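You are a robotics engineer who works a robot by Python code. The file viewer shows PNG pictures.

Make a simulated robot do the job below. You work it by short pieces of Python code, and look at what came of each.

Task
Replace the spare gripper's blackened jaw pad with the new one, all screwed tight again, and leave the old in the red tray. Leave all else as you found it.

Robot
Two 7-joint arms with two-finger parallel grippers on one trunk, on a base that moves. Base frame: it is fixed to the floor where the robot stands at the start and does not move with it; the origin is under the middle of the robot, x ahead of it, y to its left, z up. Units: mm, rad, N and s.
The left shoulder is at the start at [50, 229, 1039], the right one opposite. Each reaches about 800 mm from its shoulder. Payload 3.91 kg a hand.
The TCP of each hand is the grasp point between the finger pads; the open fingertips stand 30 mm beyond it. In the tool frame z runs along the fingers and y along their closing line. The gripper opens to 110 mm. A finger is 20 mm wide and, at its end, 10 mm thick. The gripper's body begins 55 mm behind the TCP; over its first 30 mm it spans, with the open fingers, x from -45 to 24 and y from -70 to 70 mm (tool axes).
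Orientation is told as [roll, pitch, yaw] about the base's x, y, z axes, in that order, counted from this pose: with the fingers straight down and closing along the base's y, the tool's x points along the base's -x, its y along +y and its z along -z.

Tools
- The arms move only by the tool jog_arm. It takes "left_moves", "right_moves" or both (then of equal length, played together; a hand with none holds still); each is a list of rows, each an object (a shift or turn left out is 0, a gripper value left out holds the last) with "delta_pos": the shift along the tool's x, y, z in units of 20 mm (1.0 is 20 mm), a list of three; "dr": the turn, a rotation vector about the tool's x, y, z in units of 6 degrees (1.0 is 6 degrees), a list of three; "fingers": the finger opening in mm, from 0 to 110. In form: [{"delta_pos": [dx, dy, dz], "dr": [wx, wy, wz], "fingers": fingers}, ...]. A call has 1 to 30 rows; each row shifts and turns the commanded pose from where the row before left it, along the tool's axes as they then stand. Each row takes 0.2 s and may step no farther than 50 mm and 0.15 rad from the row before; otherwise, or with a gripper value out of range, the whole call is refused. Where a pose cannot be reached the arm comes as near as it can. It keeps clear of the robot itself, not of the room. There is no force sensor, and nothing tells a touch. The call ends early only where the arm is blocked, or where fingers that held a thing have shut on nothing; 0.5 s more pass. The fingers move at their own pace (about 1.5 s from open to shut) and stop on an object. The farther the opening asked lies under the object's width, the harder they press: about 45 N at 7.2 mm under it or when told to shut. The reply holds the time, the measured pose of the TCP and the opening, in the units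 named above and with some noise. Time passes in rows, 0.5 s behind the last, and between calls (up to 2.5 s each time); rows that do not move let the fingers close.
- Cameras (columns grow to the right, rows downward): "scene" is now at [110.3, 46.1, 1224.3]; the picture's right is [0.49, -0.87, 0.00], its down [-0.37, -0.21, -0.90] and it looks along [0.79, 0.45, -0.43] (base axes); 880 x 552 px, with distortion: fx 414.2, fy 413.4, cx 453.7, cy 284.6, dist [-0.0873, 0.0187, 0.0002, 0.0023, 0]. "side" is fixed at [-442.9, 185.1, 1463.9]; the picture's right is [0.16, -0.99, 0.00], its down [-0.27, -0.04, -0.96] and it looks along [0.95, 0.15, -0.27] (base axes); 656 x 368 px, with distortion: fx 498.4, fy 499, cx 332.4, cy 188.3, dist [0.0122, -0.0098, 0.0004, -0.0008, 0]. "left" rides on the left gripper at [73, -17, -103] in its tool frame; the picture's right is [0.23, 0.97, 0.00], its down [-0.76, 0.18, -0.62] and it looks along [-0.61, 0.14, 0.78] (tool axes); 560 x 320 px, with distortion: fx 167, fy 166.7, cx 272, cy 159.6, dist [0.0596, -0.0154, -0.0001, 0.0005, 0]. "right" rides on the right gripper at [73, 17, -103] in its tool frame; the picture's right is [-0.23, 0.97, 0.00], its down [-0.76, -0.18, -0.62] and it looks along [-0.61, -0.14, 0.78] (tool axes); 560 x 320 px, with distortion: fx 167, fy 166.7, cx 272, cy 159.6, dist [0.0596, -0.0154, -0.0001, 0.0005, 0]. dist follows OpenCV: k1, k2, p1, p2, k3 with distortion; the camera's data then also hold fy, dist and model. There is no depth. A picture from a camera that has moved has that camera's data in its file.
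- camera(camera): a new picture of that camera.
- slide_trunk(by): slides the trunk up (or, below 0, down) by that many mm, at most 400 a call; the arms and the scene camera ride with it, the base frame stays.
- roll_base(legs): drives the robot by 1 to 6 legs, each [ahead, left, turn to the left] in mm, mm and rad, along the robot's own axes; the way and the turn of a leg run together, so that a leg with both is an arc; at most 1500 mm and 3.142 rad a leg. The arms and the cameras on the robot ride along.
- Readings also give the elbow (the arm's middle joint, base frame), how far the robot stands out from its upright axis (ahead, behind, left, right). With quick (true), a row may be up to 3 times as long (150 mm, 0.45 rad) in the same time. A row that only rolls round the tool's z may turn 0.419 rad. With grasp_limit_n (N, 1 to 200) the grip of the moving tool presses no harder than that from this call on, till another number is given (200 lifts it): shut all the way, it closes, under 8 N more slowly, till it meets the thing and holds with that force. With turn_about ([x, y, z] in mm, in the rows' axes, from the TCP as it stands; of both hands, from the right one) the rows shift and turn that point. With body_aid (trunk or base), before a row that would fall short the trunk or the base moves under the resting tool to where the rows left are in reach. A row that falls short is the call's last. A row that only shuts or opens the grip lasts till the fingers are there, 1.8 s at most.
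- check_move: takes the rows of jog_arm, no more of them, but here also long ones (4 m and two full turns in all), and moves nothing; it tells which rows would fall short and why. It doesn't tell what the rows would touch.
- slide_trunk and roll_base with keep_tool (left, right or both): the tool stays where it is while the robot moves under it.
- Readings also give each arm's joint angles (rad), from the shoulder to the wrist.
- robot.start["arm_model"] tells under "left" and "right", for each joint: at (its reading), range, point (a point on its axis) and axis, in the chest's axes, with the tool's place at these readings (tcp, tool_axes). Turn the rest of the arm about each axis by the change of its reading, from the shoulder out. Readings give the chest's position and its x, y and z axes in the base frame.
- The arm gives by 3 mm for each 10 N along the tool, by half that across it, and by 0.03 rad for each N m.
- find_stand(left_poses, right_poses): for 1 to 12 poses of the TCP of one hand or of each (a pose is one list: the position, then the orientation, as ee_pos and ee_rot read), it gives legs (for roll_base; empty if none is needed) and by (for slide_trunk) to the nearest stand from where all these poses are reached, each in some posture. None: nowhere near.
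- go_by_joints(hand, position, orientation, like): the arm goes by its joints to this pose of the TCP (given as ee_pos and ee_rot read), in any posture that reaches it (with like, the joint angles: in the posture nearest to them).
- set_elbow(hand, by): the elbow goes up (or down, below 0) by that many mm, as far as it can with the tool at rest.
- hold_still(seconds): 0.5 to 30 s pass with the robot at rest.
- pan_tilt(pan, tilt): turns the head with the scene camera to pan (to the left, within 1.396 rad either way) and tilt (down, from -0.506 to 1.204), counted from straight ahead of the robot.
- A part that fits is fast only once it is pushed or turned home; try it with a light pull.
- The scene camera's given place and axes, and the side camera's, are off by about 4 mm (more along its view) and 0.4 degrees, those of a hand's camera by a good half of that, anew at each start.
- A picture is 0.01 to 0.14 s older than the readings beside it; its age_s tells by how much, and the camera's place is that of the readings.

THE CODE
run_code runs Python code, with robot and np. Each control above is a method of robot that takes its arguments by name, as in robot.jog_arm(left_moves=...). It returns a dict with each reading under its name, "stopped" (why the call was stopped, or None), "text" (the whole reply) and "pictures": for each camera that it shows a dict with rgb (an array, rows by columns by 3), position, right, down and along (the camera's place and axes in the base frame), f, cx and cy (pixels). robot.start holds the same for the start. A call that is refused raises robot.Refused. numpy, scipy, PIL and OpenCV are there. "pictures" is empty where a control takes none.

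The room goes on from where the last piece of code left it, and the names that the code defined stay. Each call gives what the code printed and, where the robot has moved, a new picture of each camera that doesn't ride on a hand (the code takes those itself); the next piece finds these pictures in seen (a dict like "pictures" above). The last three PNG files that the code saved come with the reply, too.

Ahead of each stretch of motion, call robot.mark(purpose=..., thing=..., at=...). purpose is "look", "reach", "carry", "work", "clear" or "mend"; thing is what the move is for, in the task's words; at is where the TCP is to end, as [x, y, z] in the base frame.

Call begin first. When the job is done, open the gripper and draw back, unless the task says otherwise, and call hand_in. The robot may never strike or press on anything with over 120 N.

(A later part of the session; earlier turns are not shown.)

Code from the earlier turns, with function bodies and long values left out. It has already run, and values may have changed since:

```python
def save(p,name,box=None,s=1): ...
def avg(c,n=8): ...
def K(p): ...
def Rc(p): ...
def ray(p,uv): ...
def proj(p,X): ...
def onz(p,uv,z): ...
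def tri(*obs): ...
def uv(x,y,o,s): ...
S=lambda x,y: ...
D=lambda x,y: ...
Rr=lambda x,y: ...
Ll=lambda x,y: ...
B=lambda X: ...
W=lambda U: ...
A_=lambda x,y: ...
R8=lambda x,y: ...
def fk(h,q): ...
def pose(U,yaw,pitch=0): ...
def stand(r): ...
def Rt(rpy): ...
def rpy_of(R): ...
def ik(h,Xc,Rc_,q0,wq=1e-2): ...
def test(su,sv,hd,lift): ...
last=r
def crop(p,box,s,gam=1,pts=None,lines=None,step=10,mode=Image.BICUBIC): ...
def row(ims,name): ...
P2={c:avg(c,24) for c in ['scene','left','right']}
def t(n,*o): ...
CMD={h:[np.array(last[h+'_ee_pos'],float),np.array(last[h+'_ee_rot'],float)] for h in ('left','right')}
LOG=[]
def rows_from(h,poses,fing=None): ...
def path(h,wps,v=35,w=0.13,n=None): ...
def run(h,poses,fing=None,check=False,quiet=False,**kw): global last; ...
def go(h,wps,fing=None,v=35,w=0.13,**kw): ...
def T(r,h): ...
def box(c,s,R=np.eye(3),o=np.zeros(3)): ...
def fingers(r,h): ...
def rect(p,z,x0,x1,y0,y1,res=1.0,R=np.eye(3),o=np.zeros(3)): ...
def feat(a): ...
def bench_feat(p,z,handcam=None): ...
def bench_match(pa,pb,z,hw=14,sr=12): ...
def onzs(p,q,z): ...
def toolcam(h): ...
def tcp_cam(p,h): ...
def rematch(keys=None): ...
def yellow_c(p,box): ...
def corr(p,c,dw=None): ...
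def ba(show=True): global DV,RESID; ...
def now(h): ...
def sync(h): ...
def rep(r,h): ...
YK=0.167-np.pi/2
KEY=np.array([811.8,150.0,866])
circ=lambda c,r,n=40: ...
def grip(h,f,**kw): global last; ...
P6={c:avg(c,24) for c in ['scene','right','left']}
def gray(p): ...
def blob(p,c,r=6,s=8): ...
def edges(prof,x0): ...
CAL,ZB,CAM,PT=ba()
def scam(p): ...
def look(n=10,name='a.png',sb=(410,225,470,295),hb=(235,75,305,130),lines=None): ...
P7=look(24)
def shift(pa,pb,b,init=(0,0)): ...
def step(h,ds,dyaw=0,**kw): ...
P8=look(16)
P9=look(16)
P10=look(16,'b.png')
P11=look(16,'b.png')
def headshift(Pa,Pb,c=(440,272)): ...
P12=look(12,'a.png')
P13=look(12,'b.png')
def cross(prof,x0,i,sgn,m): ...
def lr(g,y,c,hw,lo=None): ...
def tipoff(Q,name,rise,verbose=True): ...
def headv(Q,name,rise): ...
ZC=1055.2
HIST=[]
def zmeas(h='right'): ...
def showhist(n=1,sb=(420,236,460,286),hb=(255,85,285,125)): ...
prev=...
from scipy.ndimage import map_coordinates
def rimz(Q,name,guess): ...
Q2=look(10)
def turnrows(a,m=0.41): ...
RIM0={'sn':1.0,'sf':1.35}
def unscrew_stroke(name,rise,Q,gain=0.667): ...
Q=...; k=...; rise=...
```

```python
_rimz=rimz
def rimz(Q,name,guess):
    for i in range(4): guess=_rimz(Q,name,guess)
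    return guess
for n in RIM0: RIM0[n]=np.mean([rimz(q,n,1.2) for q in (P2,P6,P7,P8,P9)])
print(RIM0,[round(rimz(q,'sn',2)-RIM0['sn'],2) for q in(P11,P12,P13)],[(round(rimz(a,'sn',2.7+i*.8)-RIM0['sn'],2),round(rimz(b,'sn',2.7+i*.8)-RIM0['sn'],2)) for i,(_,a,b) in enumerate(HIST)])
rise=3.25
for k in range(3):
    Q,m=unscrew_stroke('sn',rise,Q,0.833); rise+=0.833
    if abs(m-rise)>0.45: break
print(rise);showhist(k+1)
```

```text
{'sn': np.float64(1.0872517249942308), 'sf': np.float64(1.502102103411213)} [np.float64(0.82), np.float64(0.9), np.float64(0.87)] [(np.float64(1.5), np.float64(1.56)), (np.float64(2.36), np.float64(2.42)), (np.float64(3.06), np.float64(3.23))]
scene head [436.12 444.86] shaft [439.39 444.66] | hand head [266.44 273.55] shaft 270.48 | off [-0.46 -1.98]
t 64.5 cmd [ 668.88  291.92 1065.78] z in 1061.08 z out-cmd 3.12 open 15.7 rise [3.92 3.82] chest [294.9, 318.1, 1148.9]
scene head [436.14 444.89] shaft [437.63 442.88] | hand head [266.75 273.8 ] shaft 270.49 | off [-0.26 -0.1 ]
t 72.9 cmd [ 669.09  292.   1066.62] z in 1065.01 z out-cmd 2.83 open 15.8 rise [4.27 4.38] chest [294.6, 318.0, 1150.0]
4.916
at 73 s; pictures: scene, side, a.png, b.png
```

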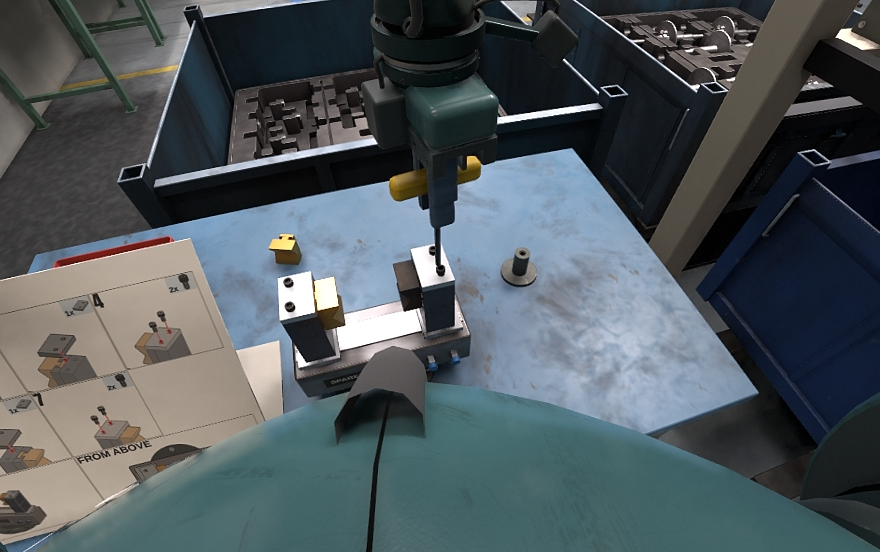

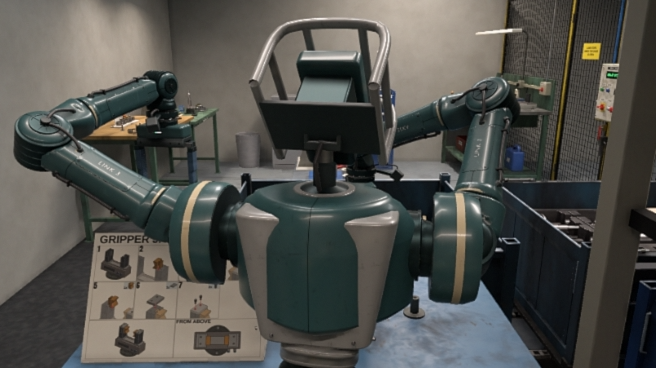

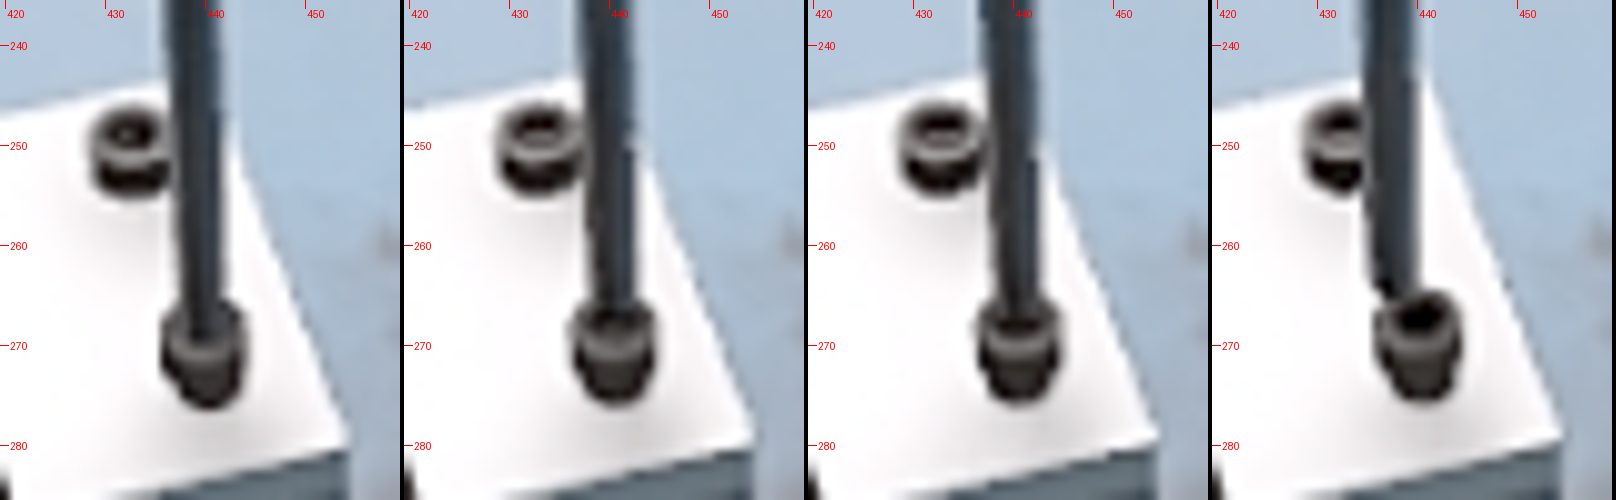

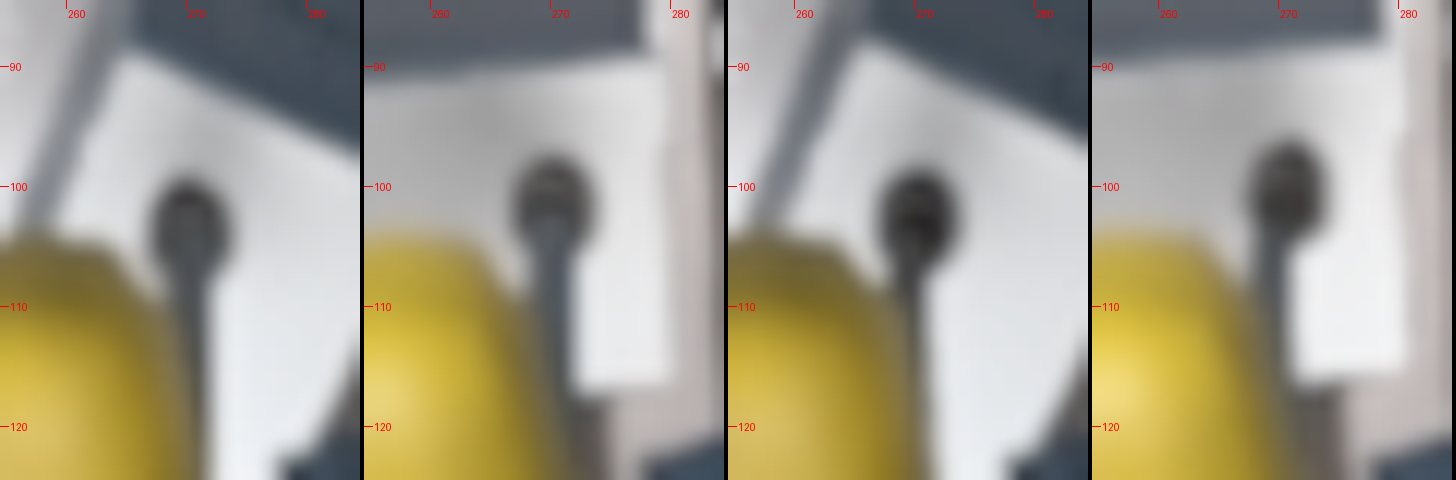

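```python
dS=PT['sf']-PT['sn']
tgt=np.array([668.6+dS[0],290.3+dS[1],1062.0])
robot.mark(purpose='reach',thing='far screw with the hex key',at=tgt.tolist())
go('right',[(tgt+[-10,-1.8,4.5],None),(tgt,None)],v=10)
Q=look(12,sb=(405,210,465,285));print(tipoff(Q,'sf',0))
```

```text
t 74.1 right stop None cmd [ 699.87  295.84 1062.  ] yaw -4.400 | cam d [ 0.44 -1.34  1.14] mrad [-4.63 -3.23  2.22] | read d [-0.77 -1.54  1.7 ] | fk d [-0.82 -0.8   3.48] open 15.8 q [ 2.31  0.21 -2.1   1.73 -0.86  1.21  2.43] elb [ 575.   38. 1348.] chest [ 294.7  318.1 1150. ]
scene head [428.58 437.17] shaft [429.21 434.35] | hand head [266.01 273.11] shaft 269.57 | off [-0.06  0.58]
[-0.06  0.58]
at 74 s; pictures: scene, side, a.png
```

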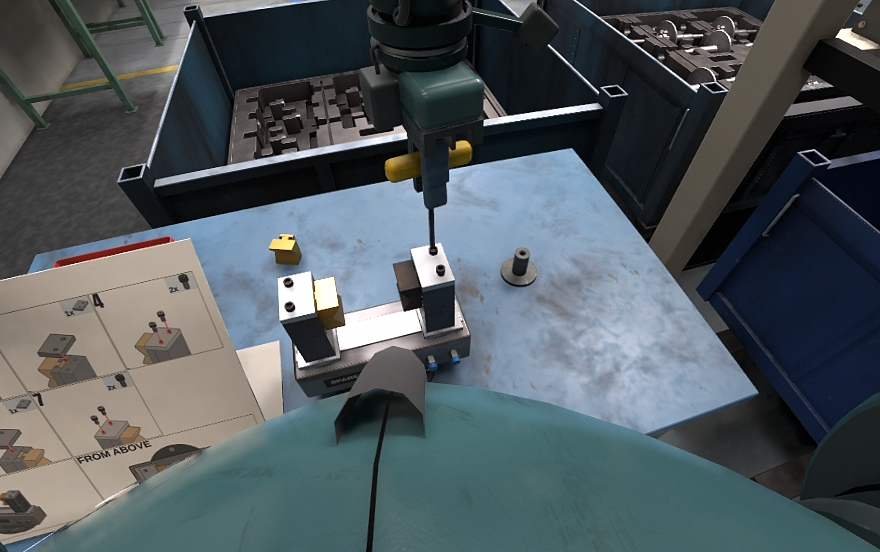

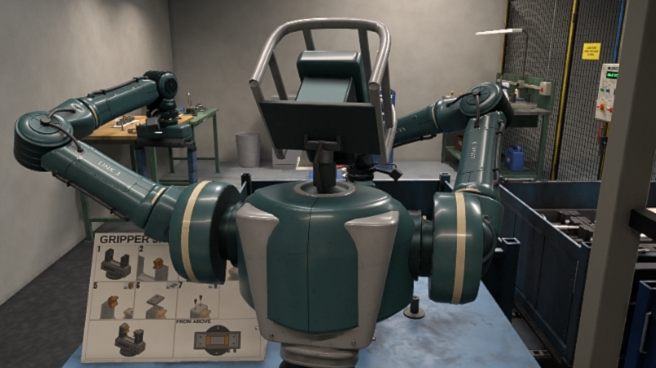

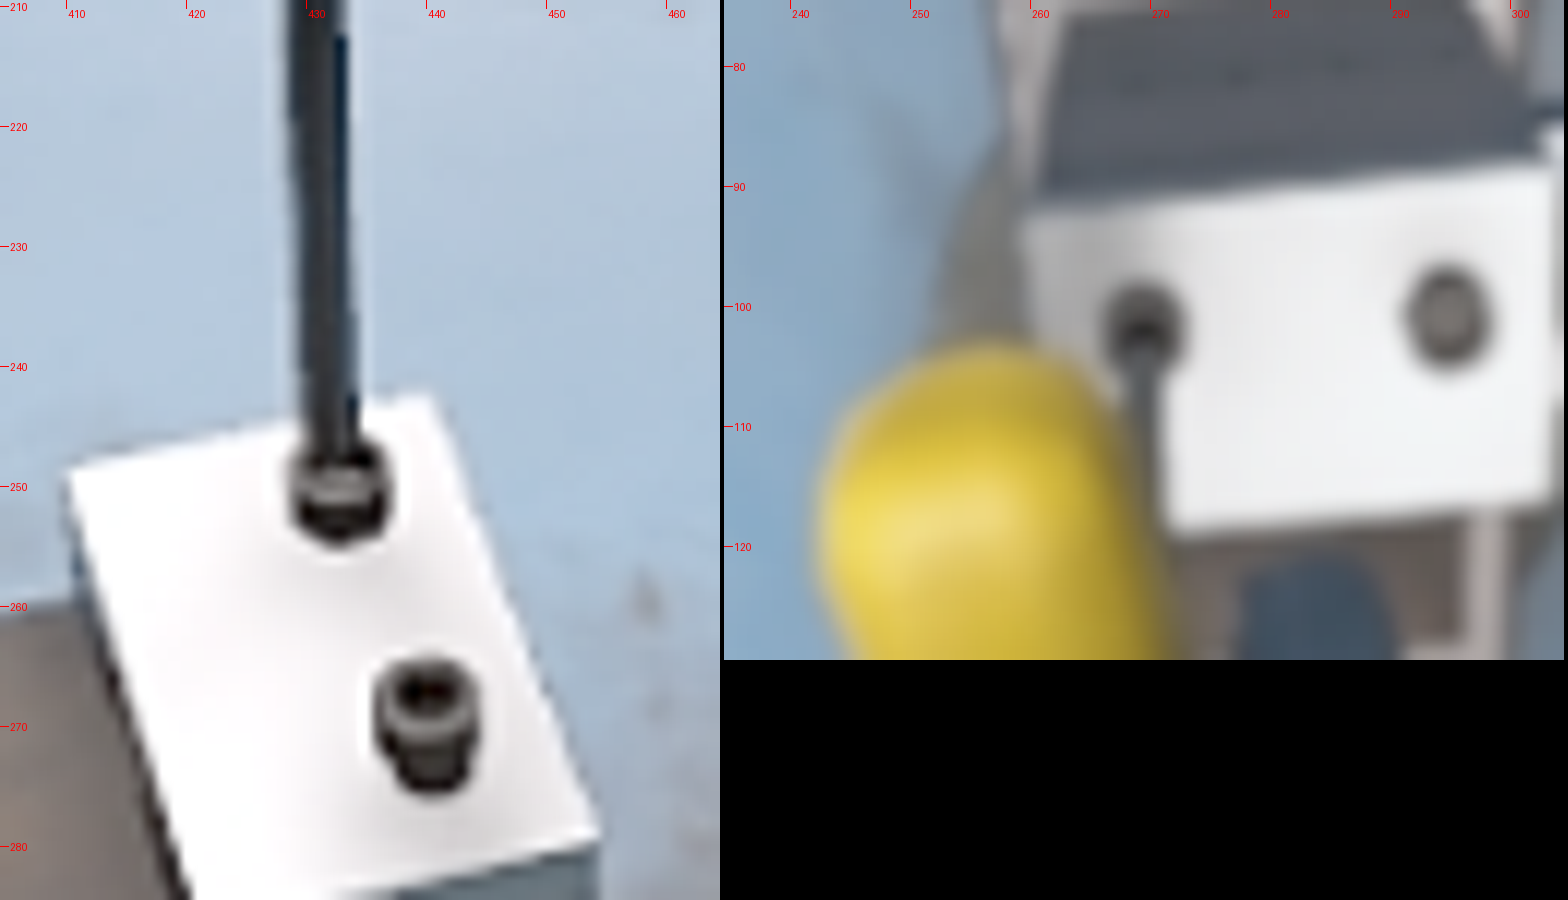

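```python
robot.mark(purpose='work',thing='far screw, unscrewing with the hex key',at=[700,295.5,1055])
rise=0
for k in range(4):
    Q,m=unscrew_stroke('sf',rise,Q,0.8); rise+=0.8
    if abs(m-rise)>0.45: break
print(rise);showhist(k+1,sb=(418,232,450,280))
```

```text
scene head [428.58 437.17] shaft [429.21 434.35] | hand head [266.01 273.11] shaft 269.57 | off [-0.06  0.58]
t 82.5 cmd [ 699.92  295.38 1062.5 ] z in 1058.17 z out-cmd 3.15 open 15.7 rise [0.45 0.83] chest [294.3, 317.6, 1148.8]
scene head [428.57 437.36] shaft [432.   436.71] | hand head [266.46 273.45] shaft 270.46 | off [-0.48 -2.13]
t 91.1 cmd [ 700.3   297.08 1063.3 ] z in 1059.35 z out-cmd 3.53 open 15.7 rise [1.5 1.5] chest [295.3, 318.3, 1148.9]
scene head [428.51 437.32] shaft [429.09 434.07] | hand head [267.5  274.22] shaft 270.47 | off [0.43 0.79]
t 99.3 cmd [ 699.96  296.45 1064.1 ] z in 1060.11 z out-cmd 3.61 open 15.7 rise [2.6  2.49] chest [295.3, 318.3, 1149.2]
scene head [428.52 437.28] shaft [429.7  434.53] | hand head [265.93 273.02] shaft 270.46 | off [-1.28  0.33]
t 107.7 cmd [ 700.98  296.19 1064.9 ] z in 1061.02 z out-cmd 3.25 open 15.7 rise [3.11 3.29] chest [295.6, 317.4, 1148.9]
3.2
at 108 s; pictures: scene, side, a.png, b.png
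```

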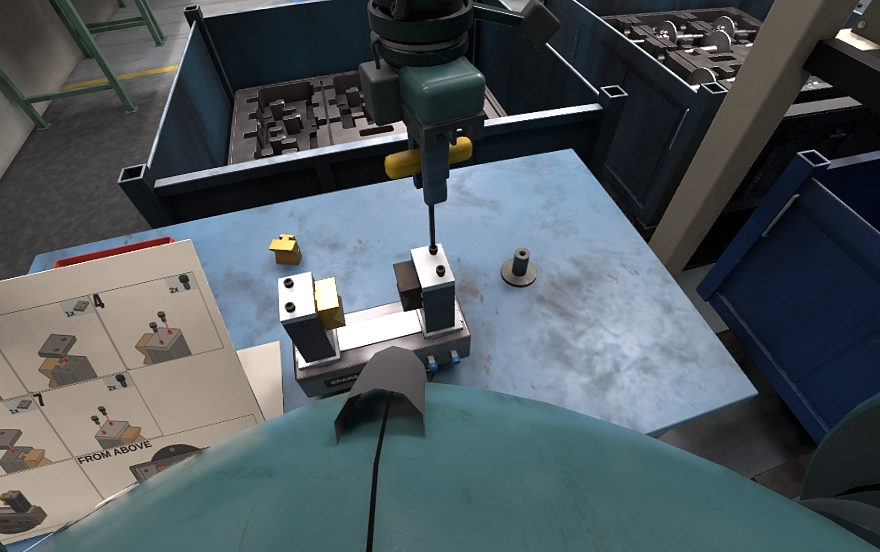

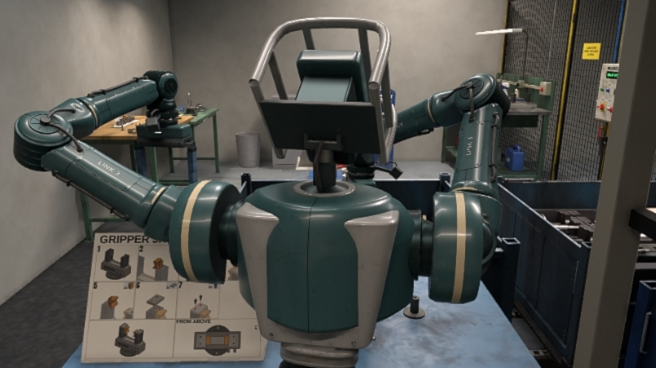

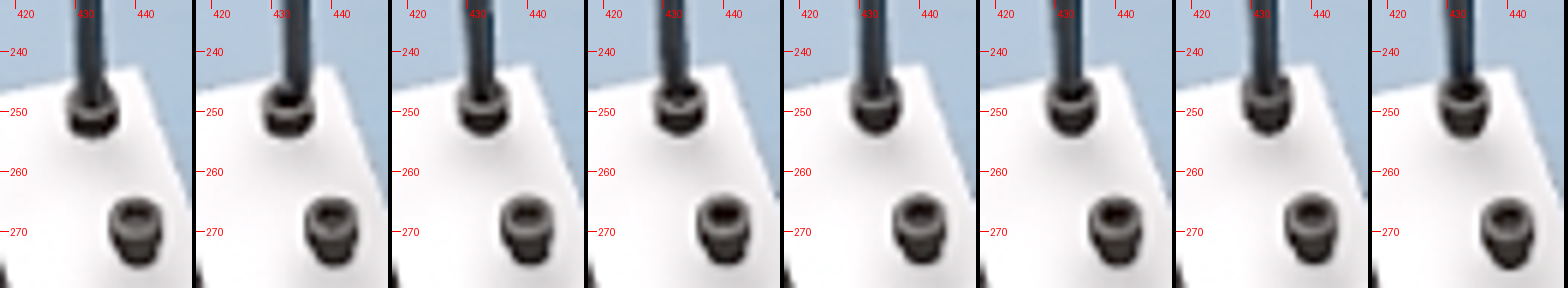

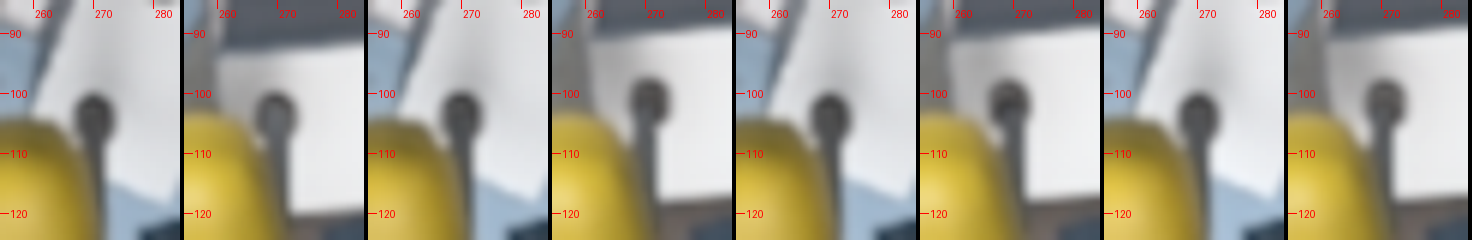

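```python
off=tipoff(Q,'sf',3.2);dz=ZC+3.2-2.5-CMD['right'][0][2]
step('right',[(-off[0]*.8,-off[1]*.8,dz*0.15),(0,0,dz*0.25),(0,0,dz*0.3),(0,0,dz*0.3)]+turnrows(5.6))
Qa=look(12,sb=(405,215,465,285));print(rimz(Qa,'sf',5.5)-RIM0['sf'],rimz(Qa,'sn',5.2)-RIM0['sn'])
for q in (HIST[-1][1],Qa):
    g=gray(q['scene']);print(shift(P6['scene'],q['scene'],(400,280,460,300)),[(y,lr(g,y,432.7,7,35)) for y in (247,248,249,250,251,252,253)])
```

```text
scene head [428.51 437.18] shaft [429.89 434.55] | hand head [267.54 274.1 ] shaft 270.46 | off [ 0.46 -0.  ]
t 112.3 right stop None cmd [ 700.61  296.19 1055.9 ] yaw 1.200 | cam d [ 0.19 -1.8   4.69] mrad [0.59 1.04 6.17] | read d [-0.61 -2.19  6.1 ] | fk d [ 0.68 -1.77  5.64] open 15.7 q [ 1.81  0.33 -1.53  1.73 -1.32  1.65 -2.94] elb [ 634.    5. 1222.] chest [ 295.1  317.5 1148.8]
4.150431313186321 4.222427967029378
[-0.11 -0.49] [(247, array([428.37, 436.96])), (248, array([428.43, 437.15])), (249, array([428.38, 437.19])), (250, array([428.48, 437.05])), (251, array([428.64, 436.69])), (252, array([429.57, 436.5 ])), (253, array([429.94, 435.75]))]
[-0.06 -0.01] [(247, array([428.49, 437.14])), (248, array([428.55, 437.3 ])), (249, array([428.52, 437.34])), (250, array([428.63, 437.34])), (251, array([429.02, 436.65])), (252, array([429.63, 436.42])), (253, array([429.68, 436.19]))]
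at 112 s; pictures: scene, side, a.png
```

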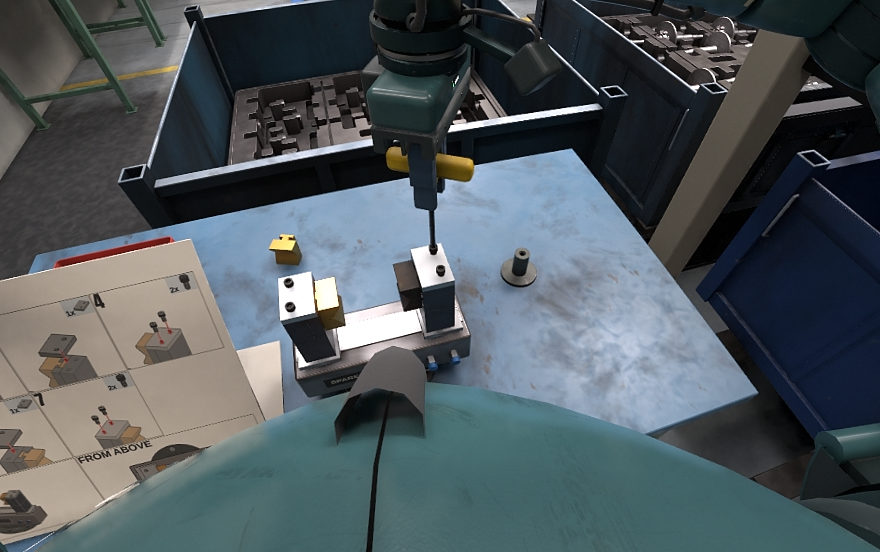

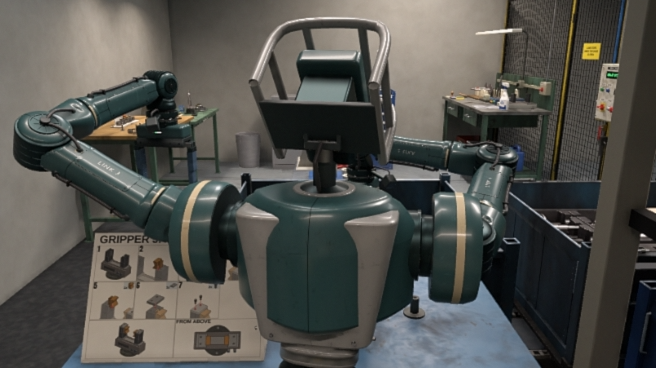

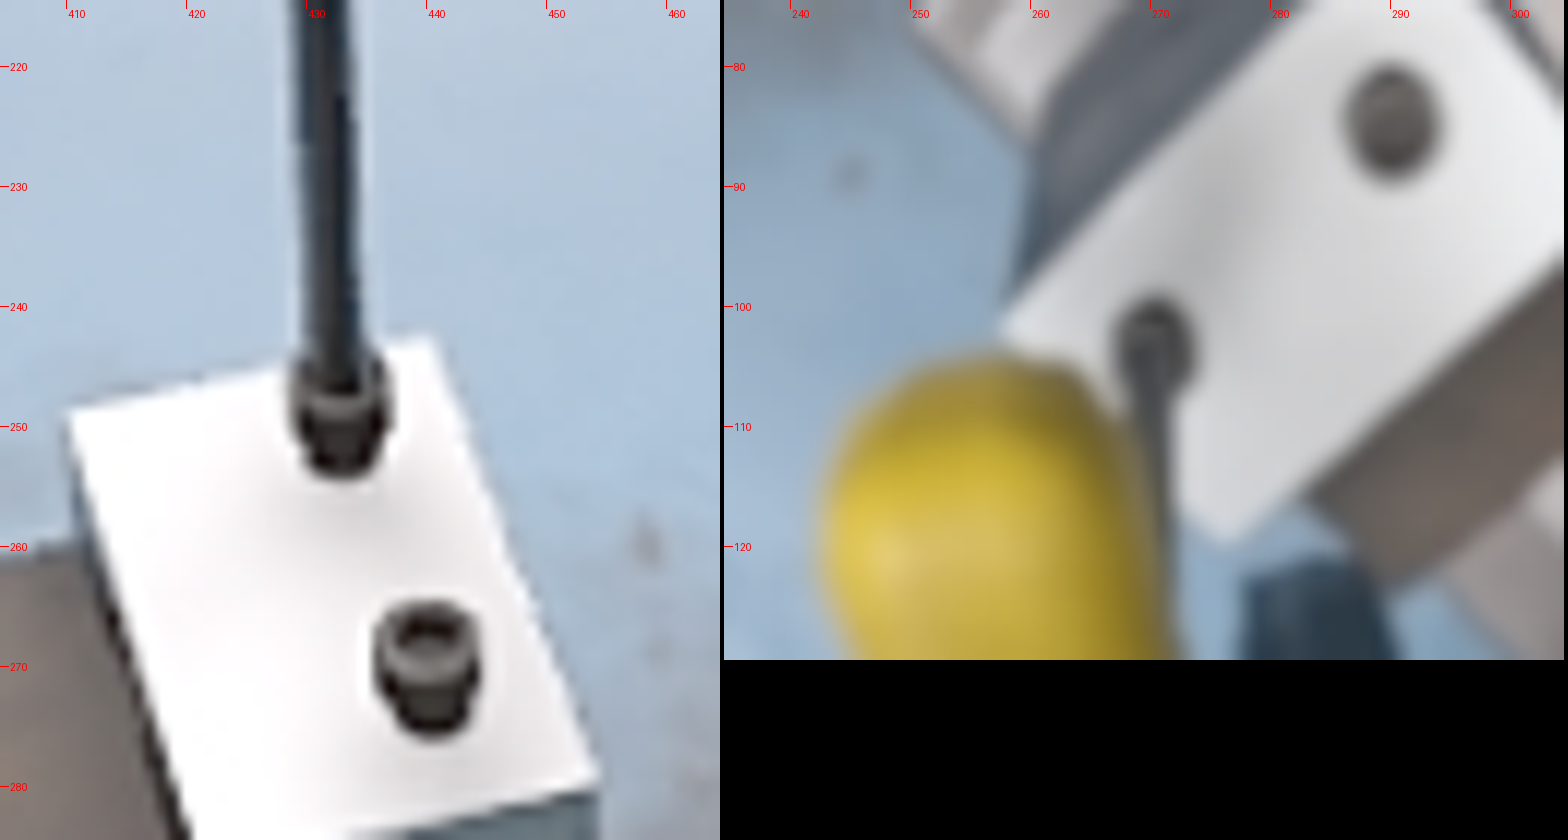

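```python
step('right',[(0,-1.2,0.8),(0,-1.3,0.7)])
Qb=look(12,sb=(405,215,465,285))
for q in (Qa,Qb):
    g=gray(q['scene']);print(shift(P6['scene'],q['scene'],(400,280,460,300)),[(y,round(lr(g,y,432.7,7,35).mean(),2)) for y in (240,247,248,249,250,251,252,253)])
```

```text
t 113.0 right stop None cmd [ 700.61  293.69 1057.4 ] yaw 1.200 | cam d [-0.21 -2.53  4.7 ] mrad [8.45 0.72 0.39] | read d [-0.91 -0.89  4.  ] | fk d [ 0.26 -2.27  3.74] open 15.8 q [ 1.81  0.35 -1.52  1.74 -1.32  1.65 -2.94] elb [ 633.   -2. 1219.] chest [ 295.4  317.6 1148.8]
[-0.06 -0.01] [(240, np.float64(432.27)), (247, np.float64(432.82)), (248, np.float64(432.93)), (249, np.float64(432.93)), (250, np.float64(432.98)), (251, np.float64(432.83)), (252, np.float64(433.02)), (253, np.float64(432.94))]
[0.27 0.1 ] [(240, np.float64(432.98)), (247, np.float64(433.19)), (248, np.float64(433.18)), (249, np.float64(433.17)), (250, np.float64(433.27)), (251, np.float64(433.27)), (252, np.float64(433.4)), (253, np.float64(433.23))]
at 113 s; pictures: scene, side, a.png
```

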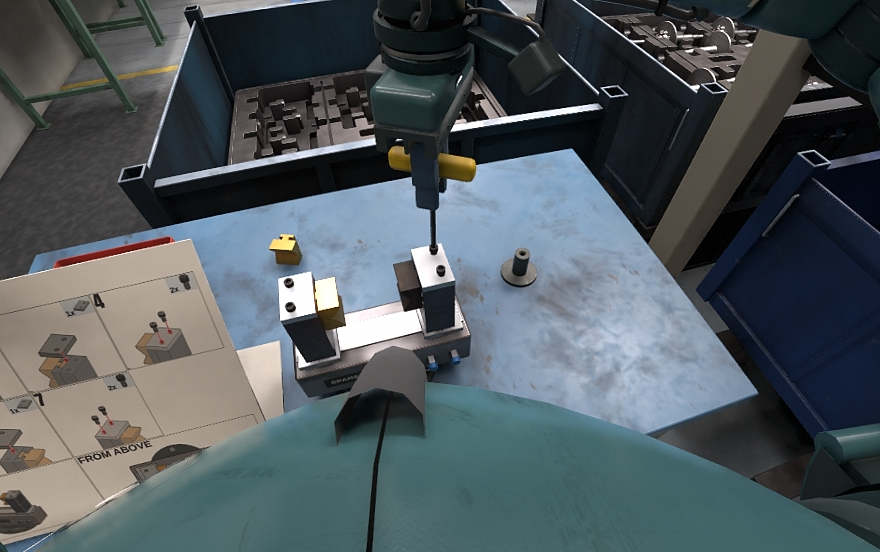

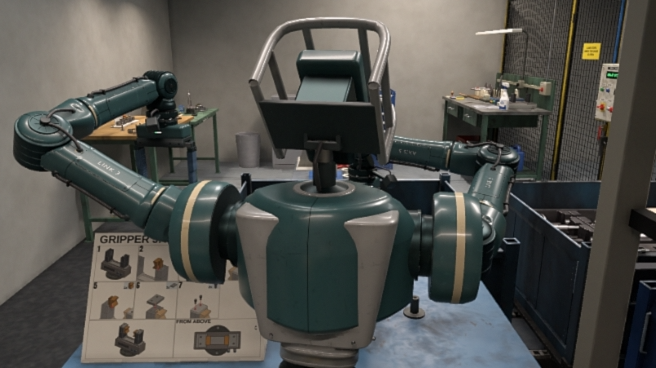

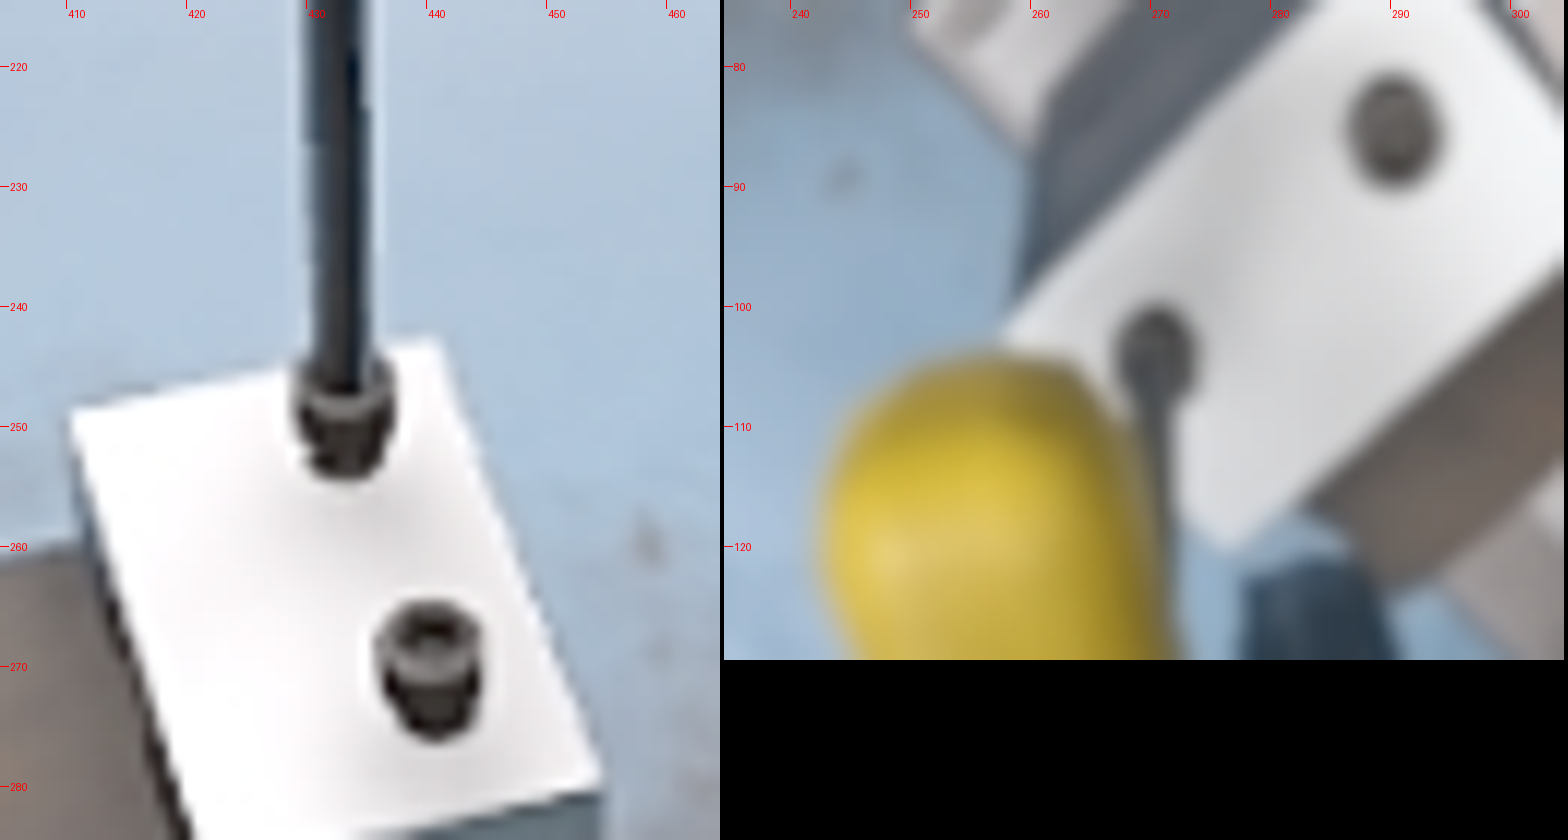

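```python
step('right',[(0,2.5,2),(0,0,4),(0,0,2.5)]+turnrows(-5.236),quiet=True)
Q=look(10,'b.png',sb=(405,215,465,285))
off=tipoff(Q,'sf',4.1);dz=ZC+4.1-2.0-CMD['right'][0][2];assert np.linalg.norm(off)<3.5
step('right',[(-off[0]*.8,-off[1]*.8,dz*0.15),(0,0,dz*0.25),(0,0,dz*0.3),(0,0,dz*0.3)]+turnrows(3.2))
Qb=look(12,sb=(405,215,465,285));print(rimz(Q,'sf',5.5)-RIM0['sf'],rimz(Qb,'sf',5.8)-RIM0['sf'],rimz(Qb,'sn',5.2)-RIM0['sn'])
for q in (Q,Qb):
    g=gray(q['scene']);print(shift(P6['scene'],q['scene'],(400,280,460,300)),[(y,round(lr(g,y,432.7,7,35).mean(),2)) for y in (240,247,248,249,250,251,252,253)])
```

```text
scene head [428.54 437.17] shaft [429.61 434.32] | hand head [266.64 273.52] shaft 270.63 | off [-0.97  0.42]
t 120.8 right stop None cmd [ 701.39  295.86 1057.3 ] yaw -0.836 | cam d [-0.03 -0.75  3.42] mrad [-1.35 -0.81  8.42] | read d [-0.99 -2.56  4.7 ] | fk d [-0.27 -1.34  4.1 ] open 15.7 q [ 1.96  0.32 -1.7   1.73 -1.2   1.51 -0.95] elb [ 621.    5. 1262.] chest [ 295.3  317.4 1149.4]
4.170819244269089 4.2299425517836005 4.254473553361495
[0.05 0.44] [(240, np.float64(432.0)), (247, np.float64(432.8)), (248, np.float64(432.84)), (249, np.float64(432.89)), (250, np.float64(432.92)), (251, np.float64(432.76)), (252, np.float64(432.94)), (253, np.float64(433.15))]
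[-0.14  0.43] [(240, np.float64(431.9)), (247, np.float64(432.52)), (248, np.float64(432.6)), (249, np.float64(432.63)), (250, np.float64(432.62)), (251, np.float64(432.61)), (252, np.float64(432.81)), (253, np.float64(432.91))]
at 121 s; pictures: scene, side, b.png, a.png
```

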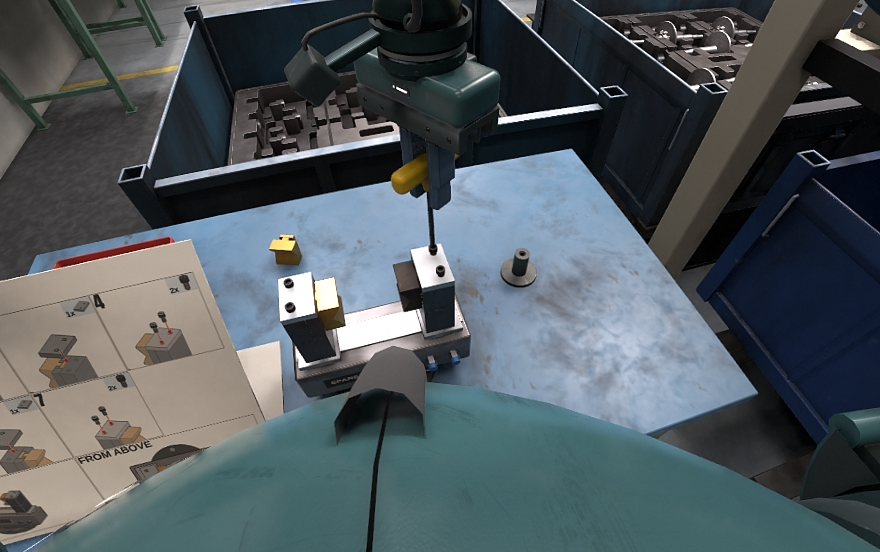

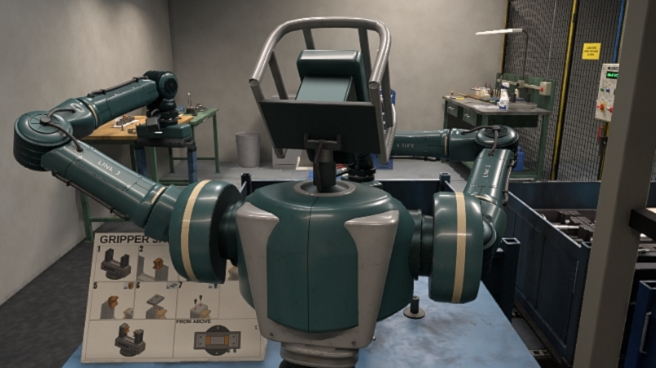

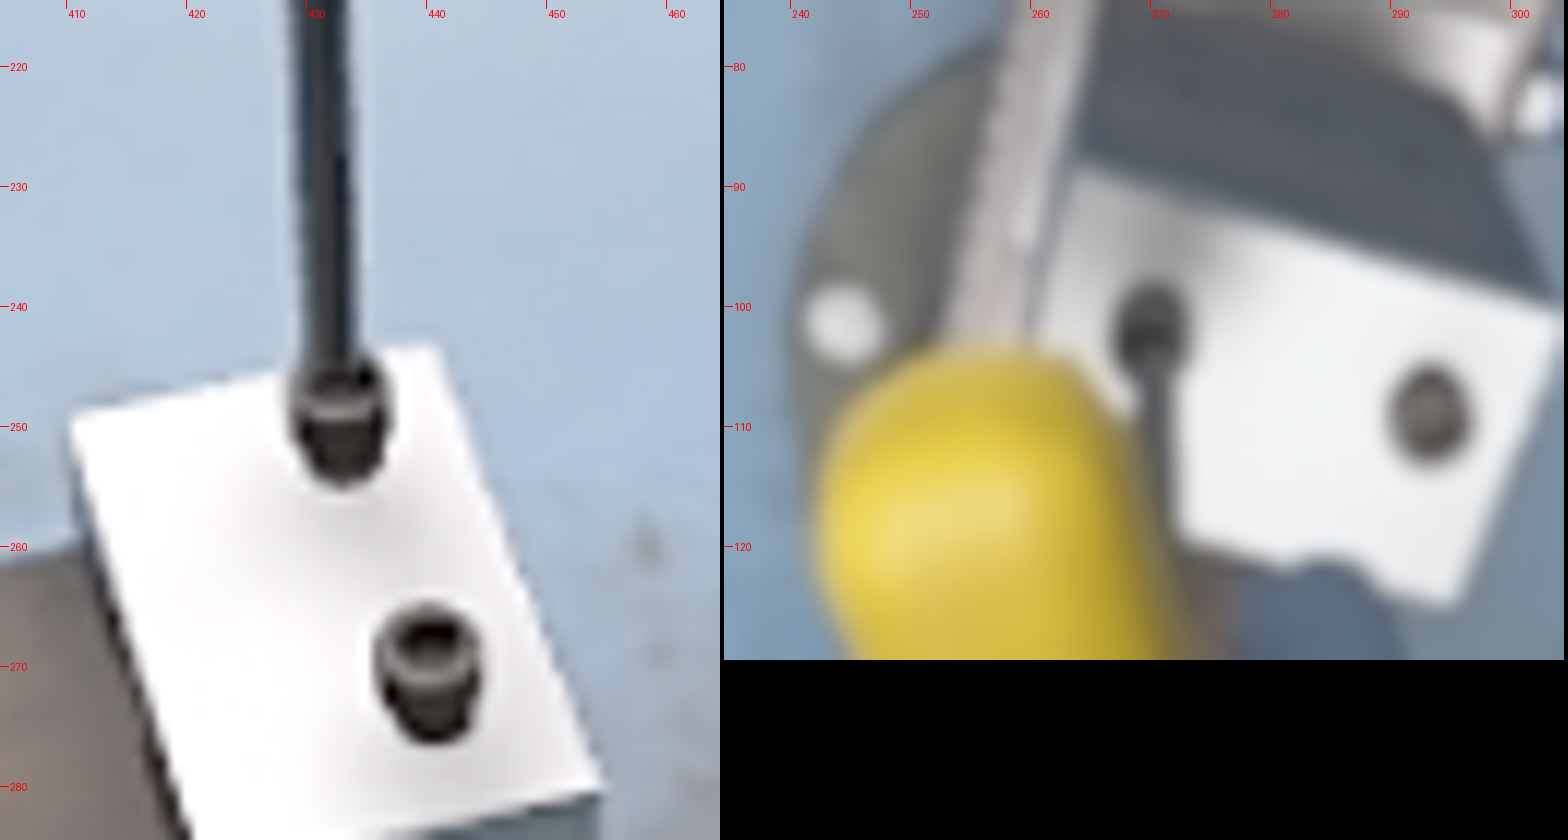

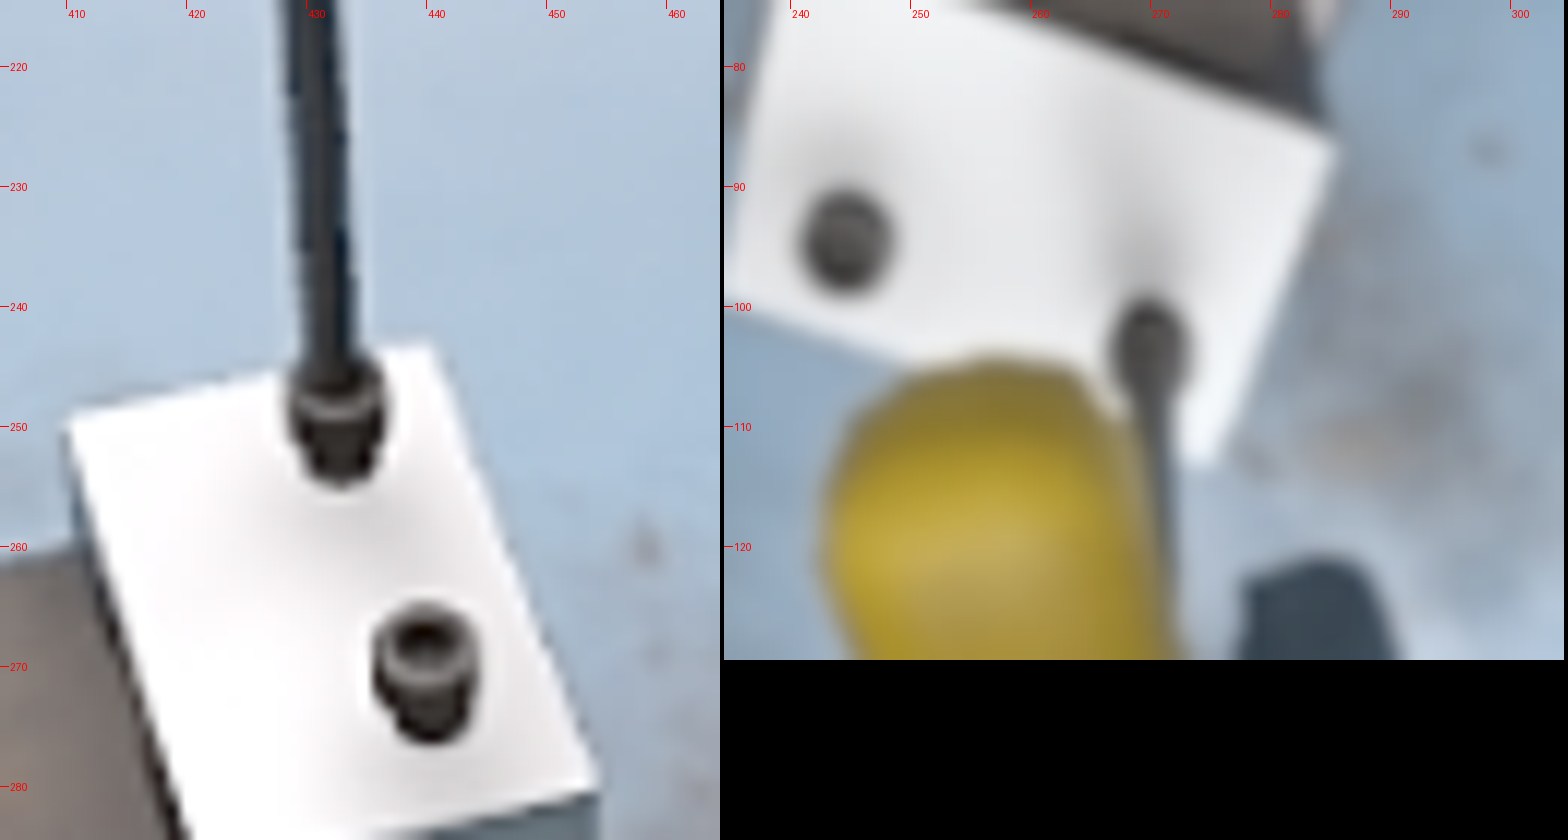

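```python
robot.mark(purpose='carry',thing='hex key to its holder',at=KEY.tolist())
p=CMD['right'][0]
step('right',[(0,0,3),(0,0,5),(0,0,7)],quiet=True)
Qa=look(8,'b.png',sb=(405,215,465,285));print(rimz(Qa,'sf',5.5)-RIM0['sf'],rimz(Qa,'sn',5.2)-RIM0['sn'])
assert abs(rimz(Qa,'sf',5.5)-RIM0['sf']-4)<1
go('right',[([740,245,1075],[0,0,-1.05]),(KEY+[-8,10,130],[0,0,YK]),(KEY+[0,0,75],None),(KEY+[0,0,50],None)],v=35)
Q=look(10,sb=(495,215,555,290))
```

```text
4.249466020320327 4.276112249795819
t 124.3 right stop None cmd [811.8 150.  916. ] yaw -1.404 | cam d [-0.52 -2.49  2.04] mrad [-4.39  1.85  5.32] | read d [-0.4 -1.9  3.4] | fk d [-0.03 -1.82  2.53] open 15.7 q [ 1.73  0.56 -1.94  1.5  -1.41  1.3  -0.86] elb [ 613.  -64. 1187.] chest [ 295.6  317.4 1148.4]
at 124 s; pictures: scene, side, b.png, a.png
```

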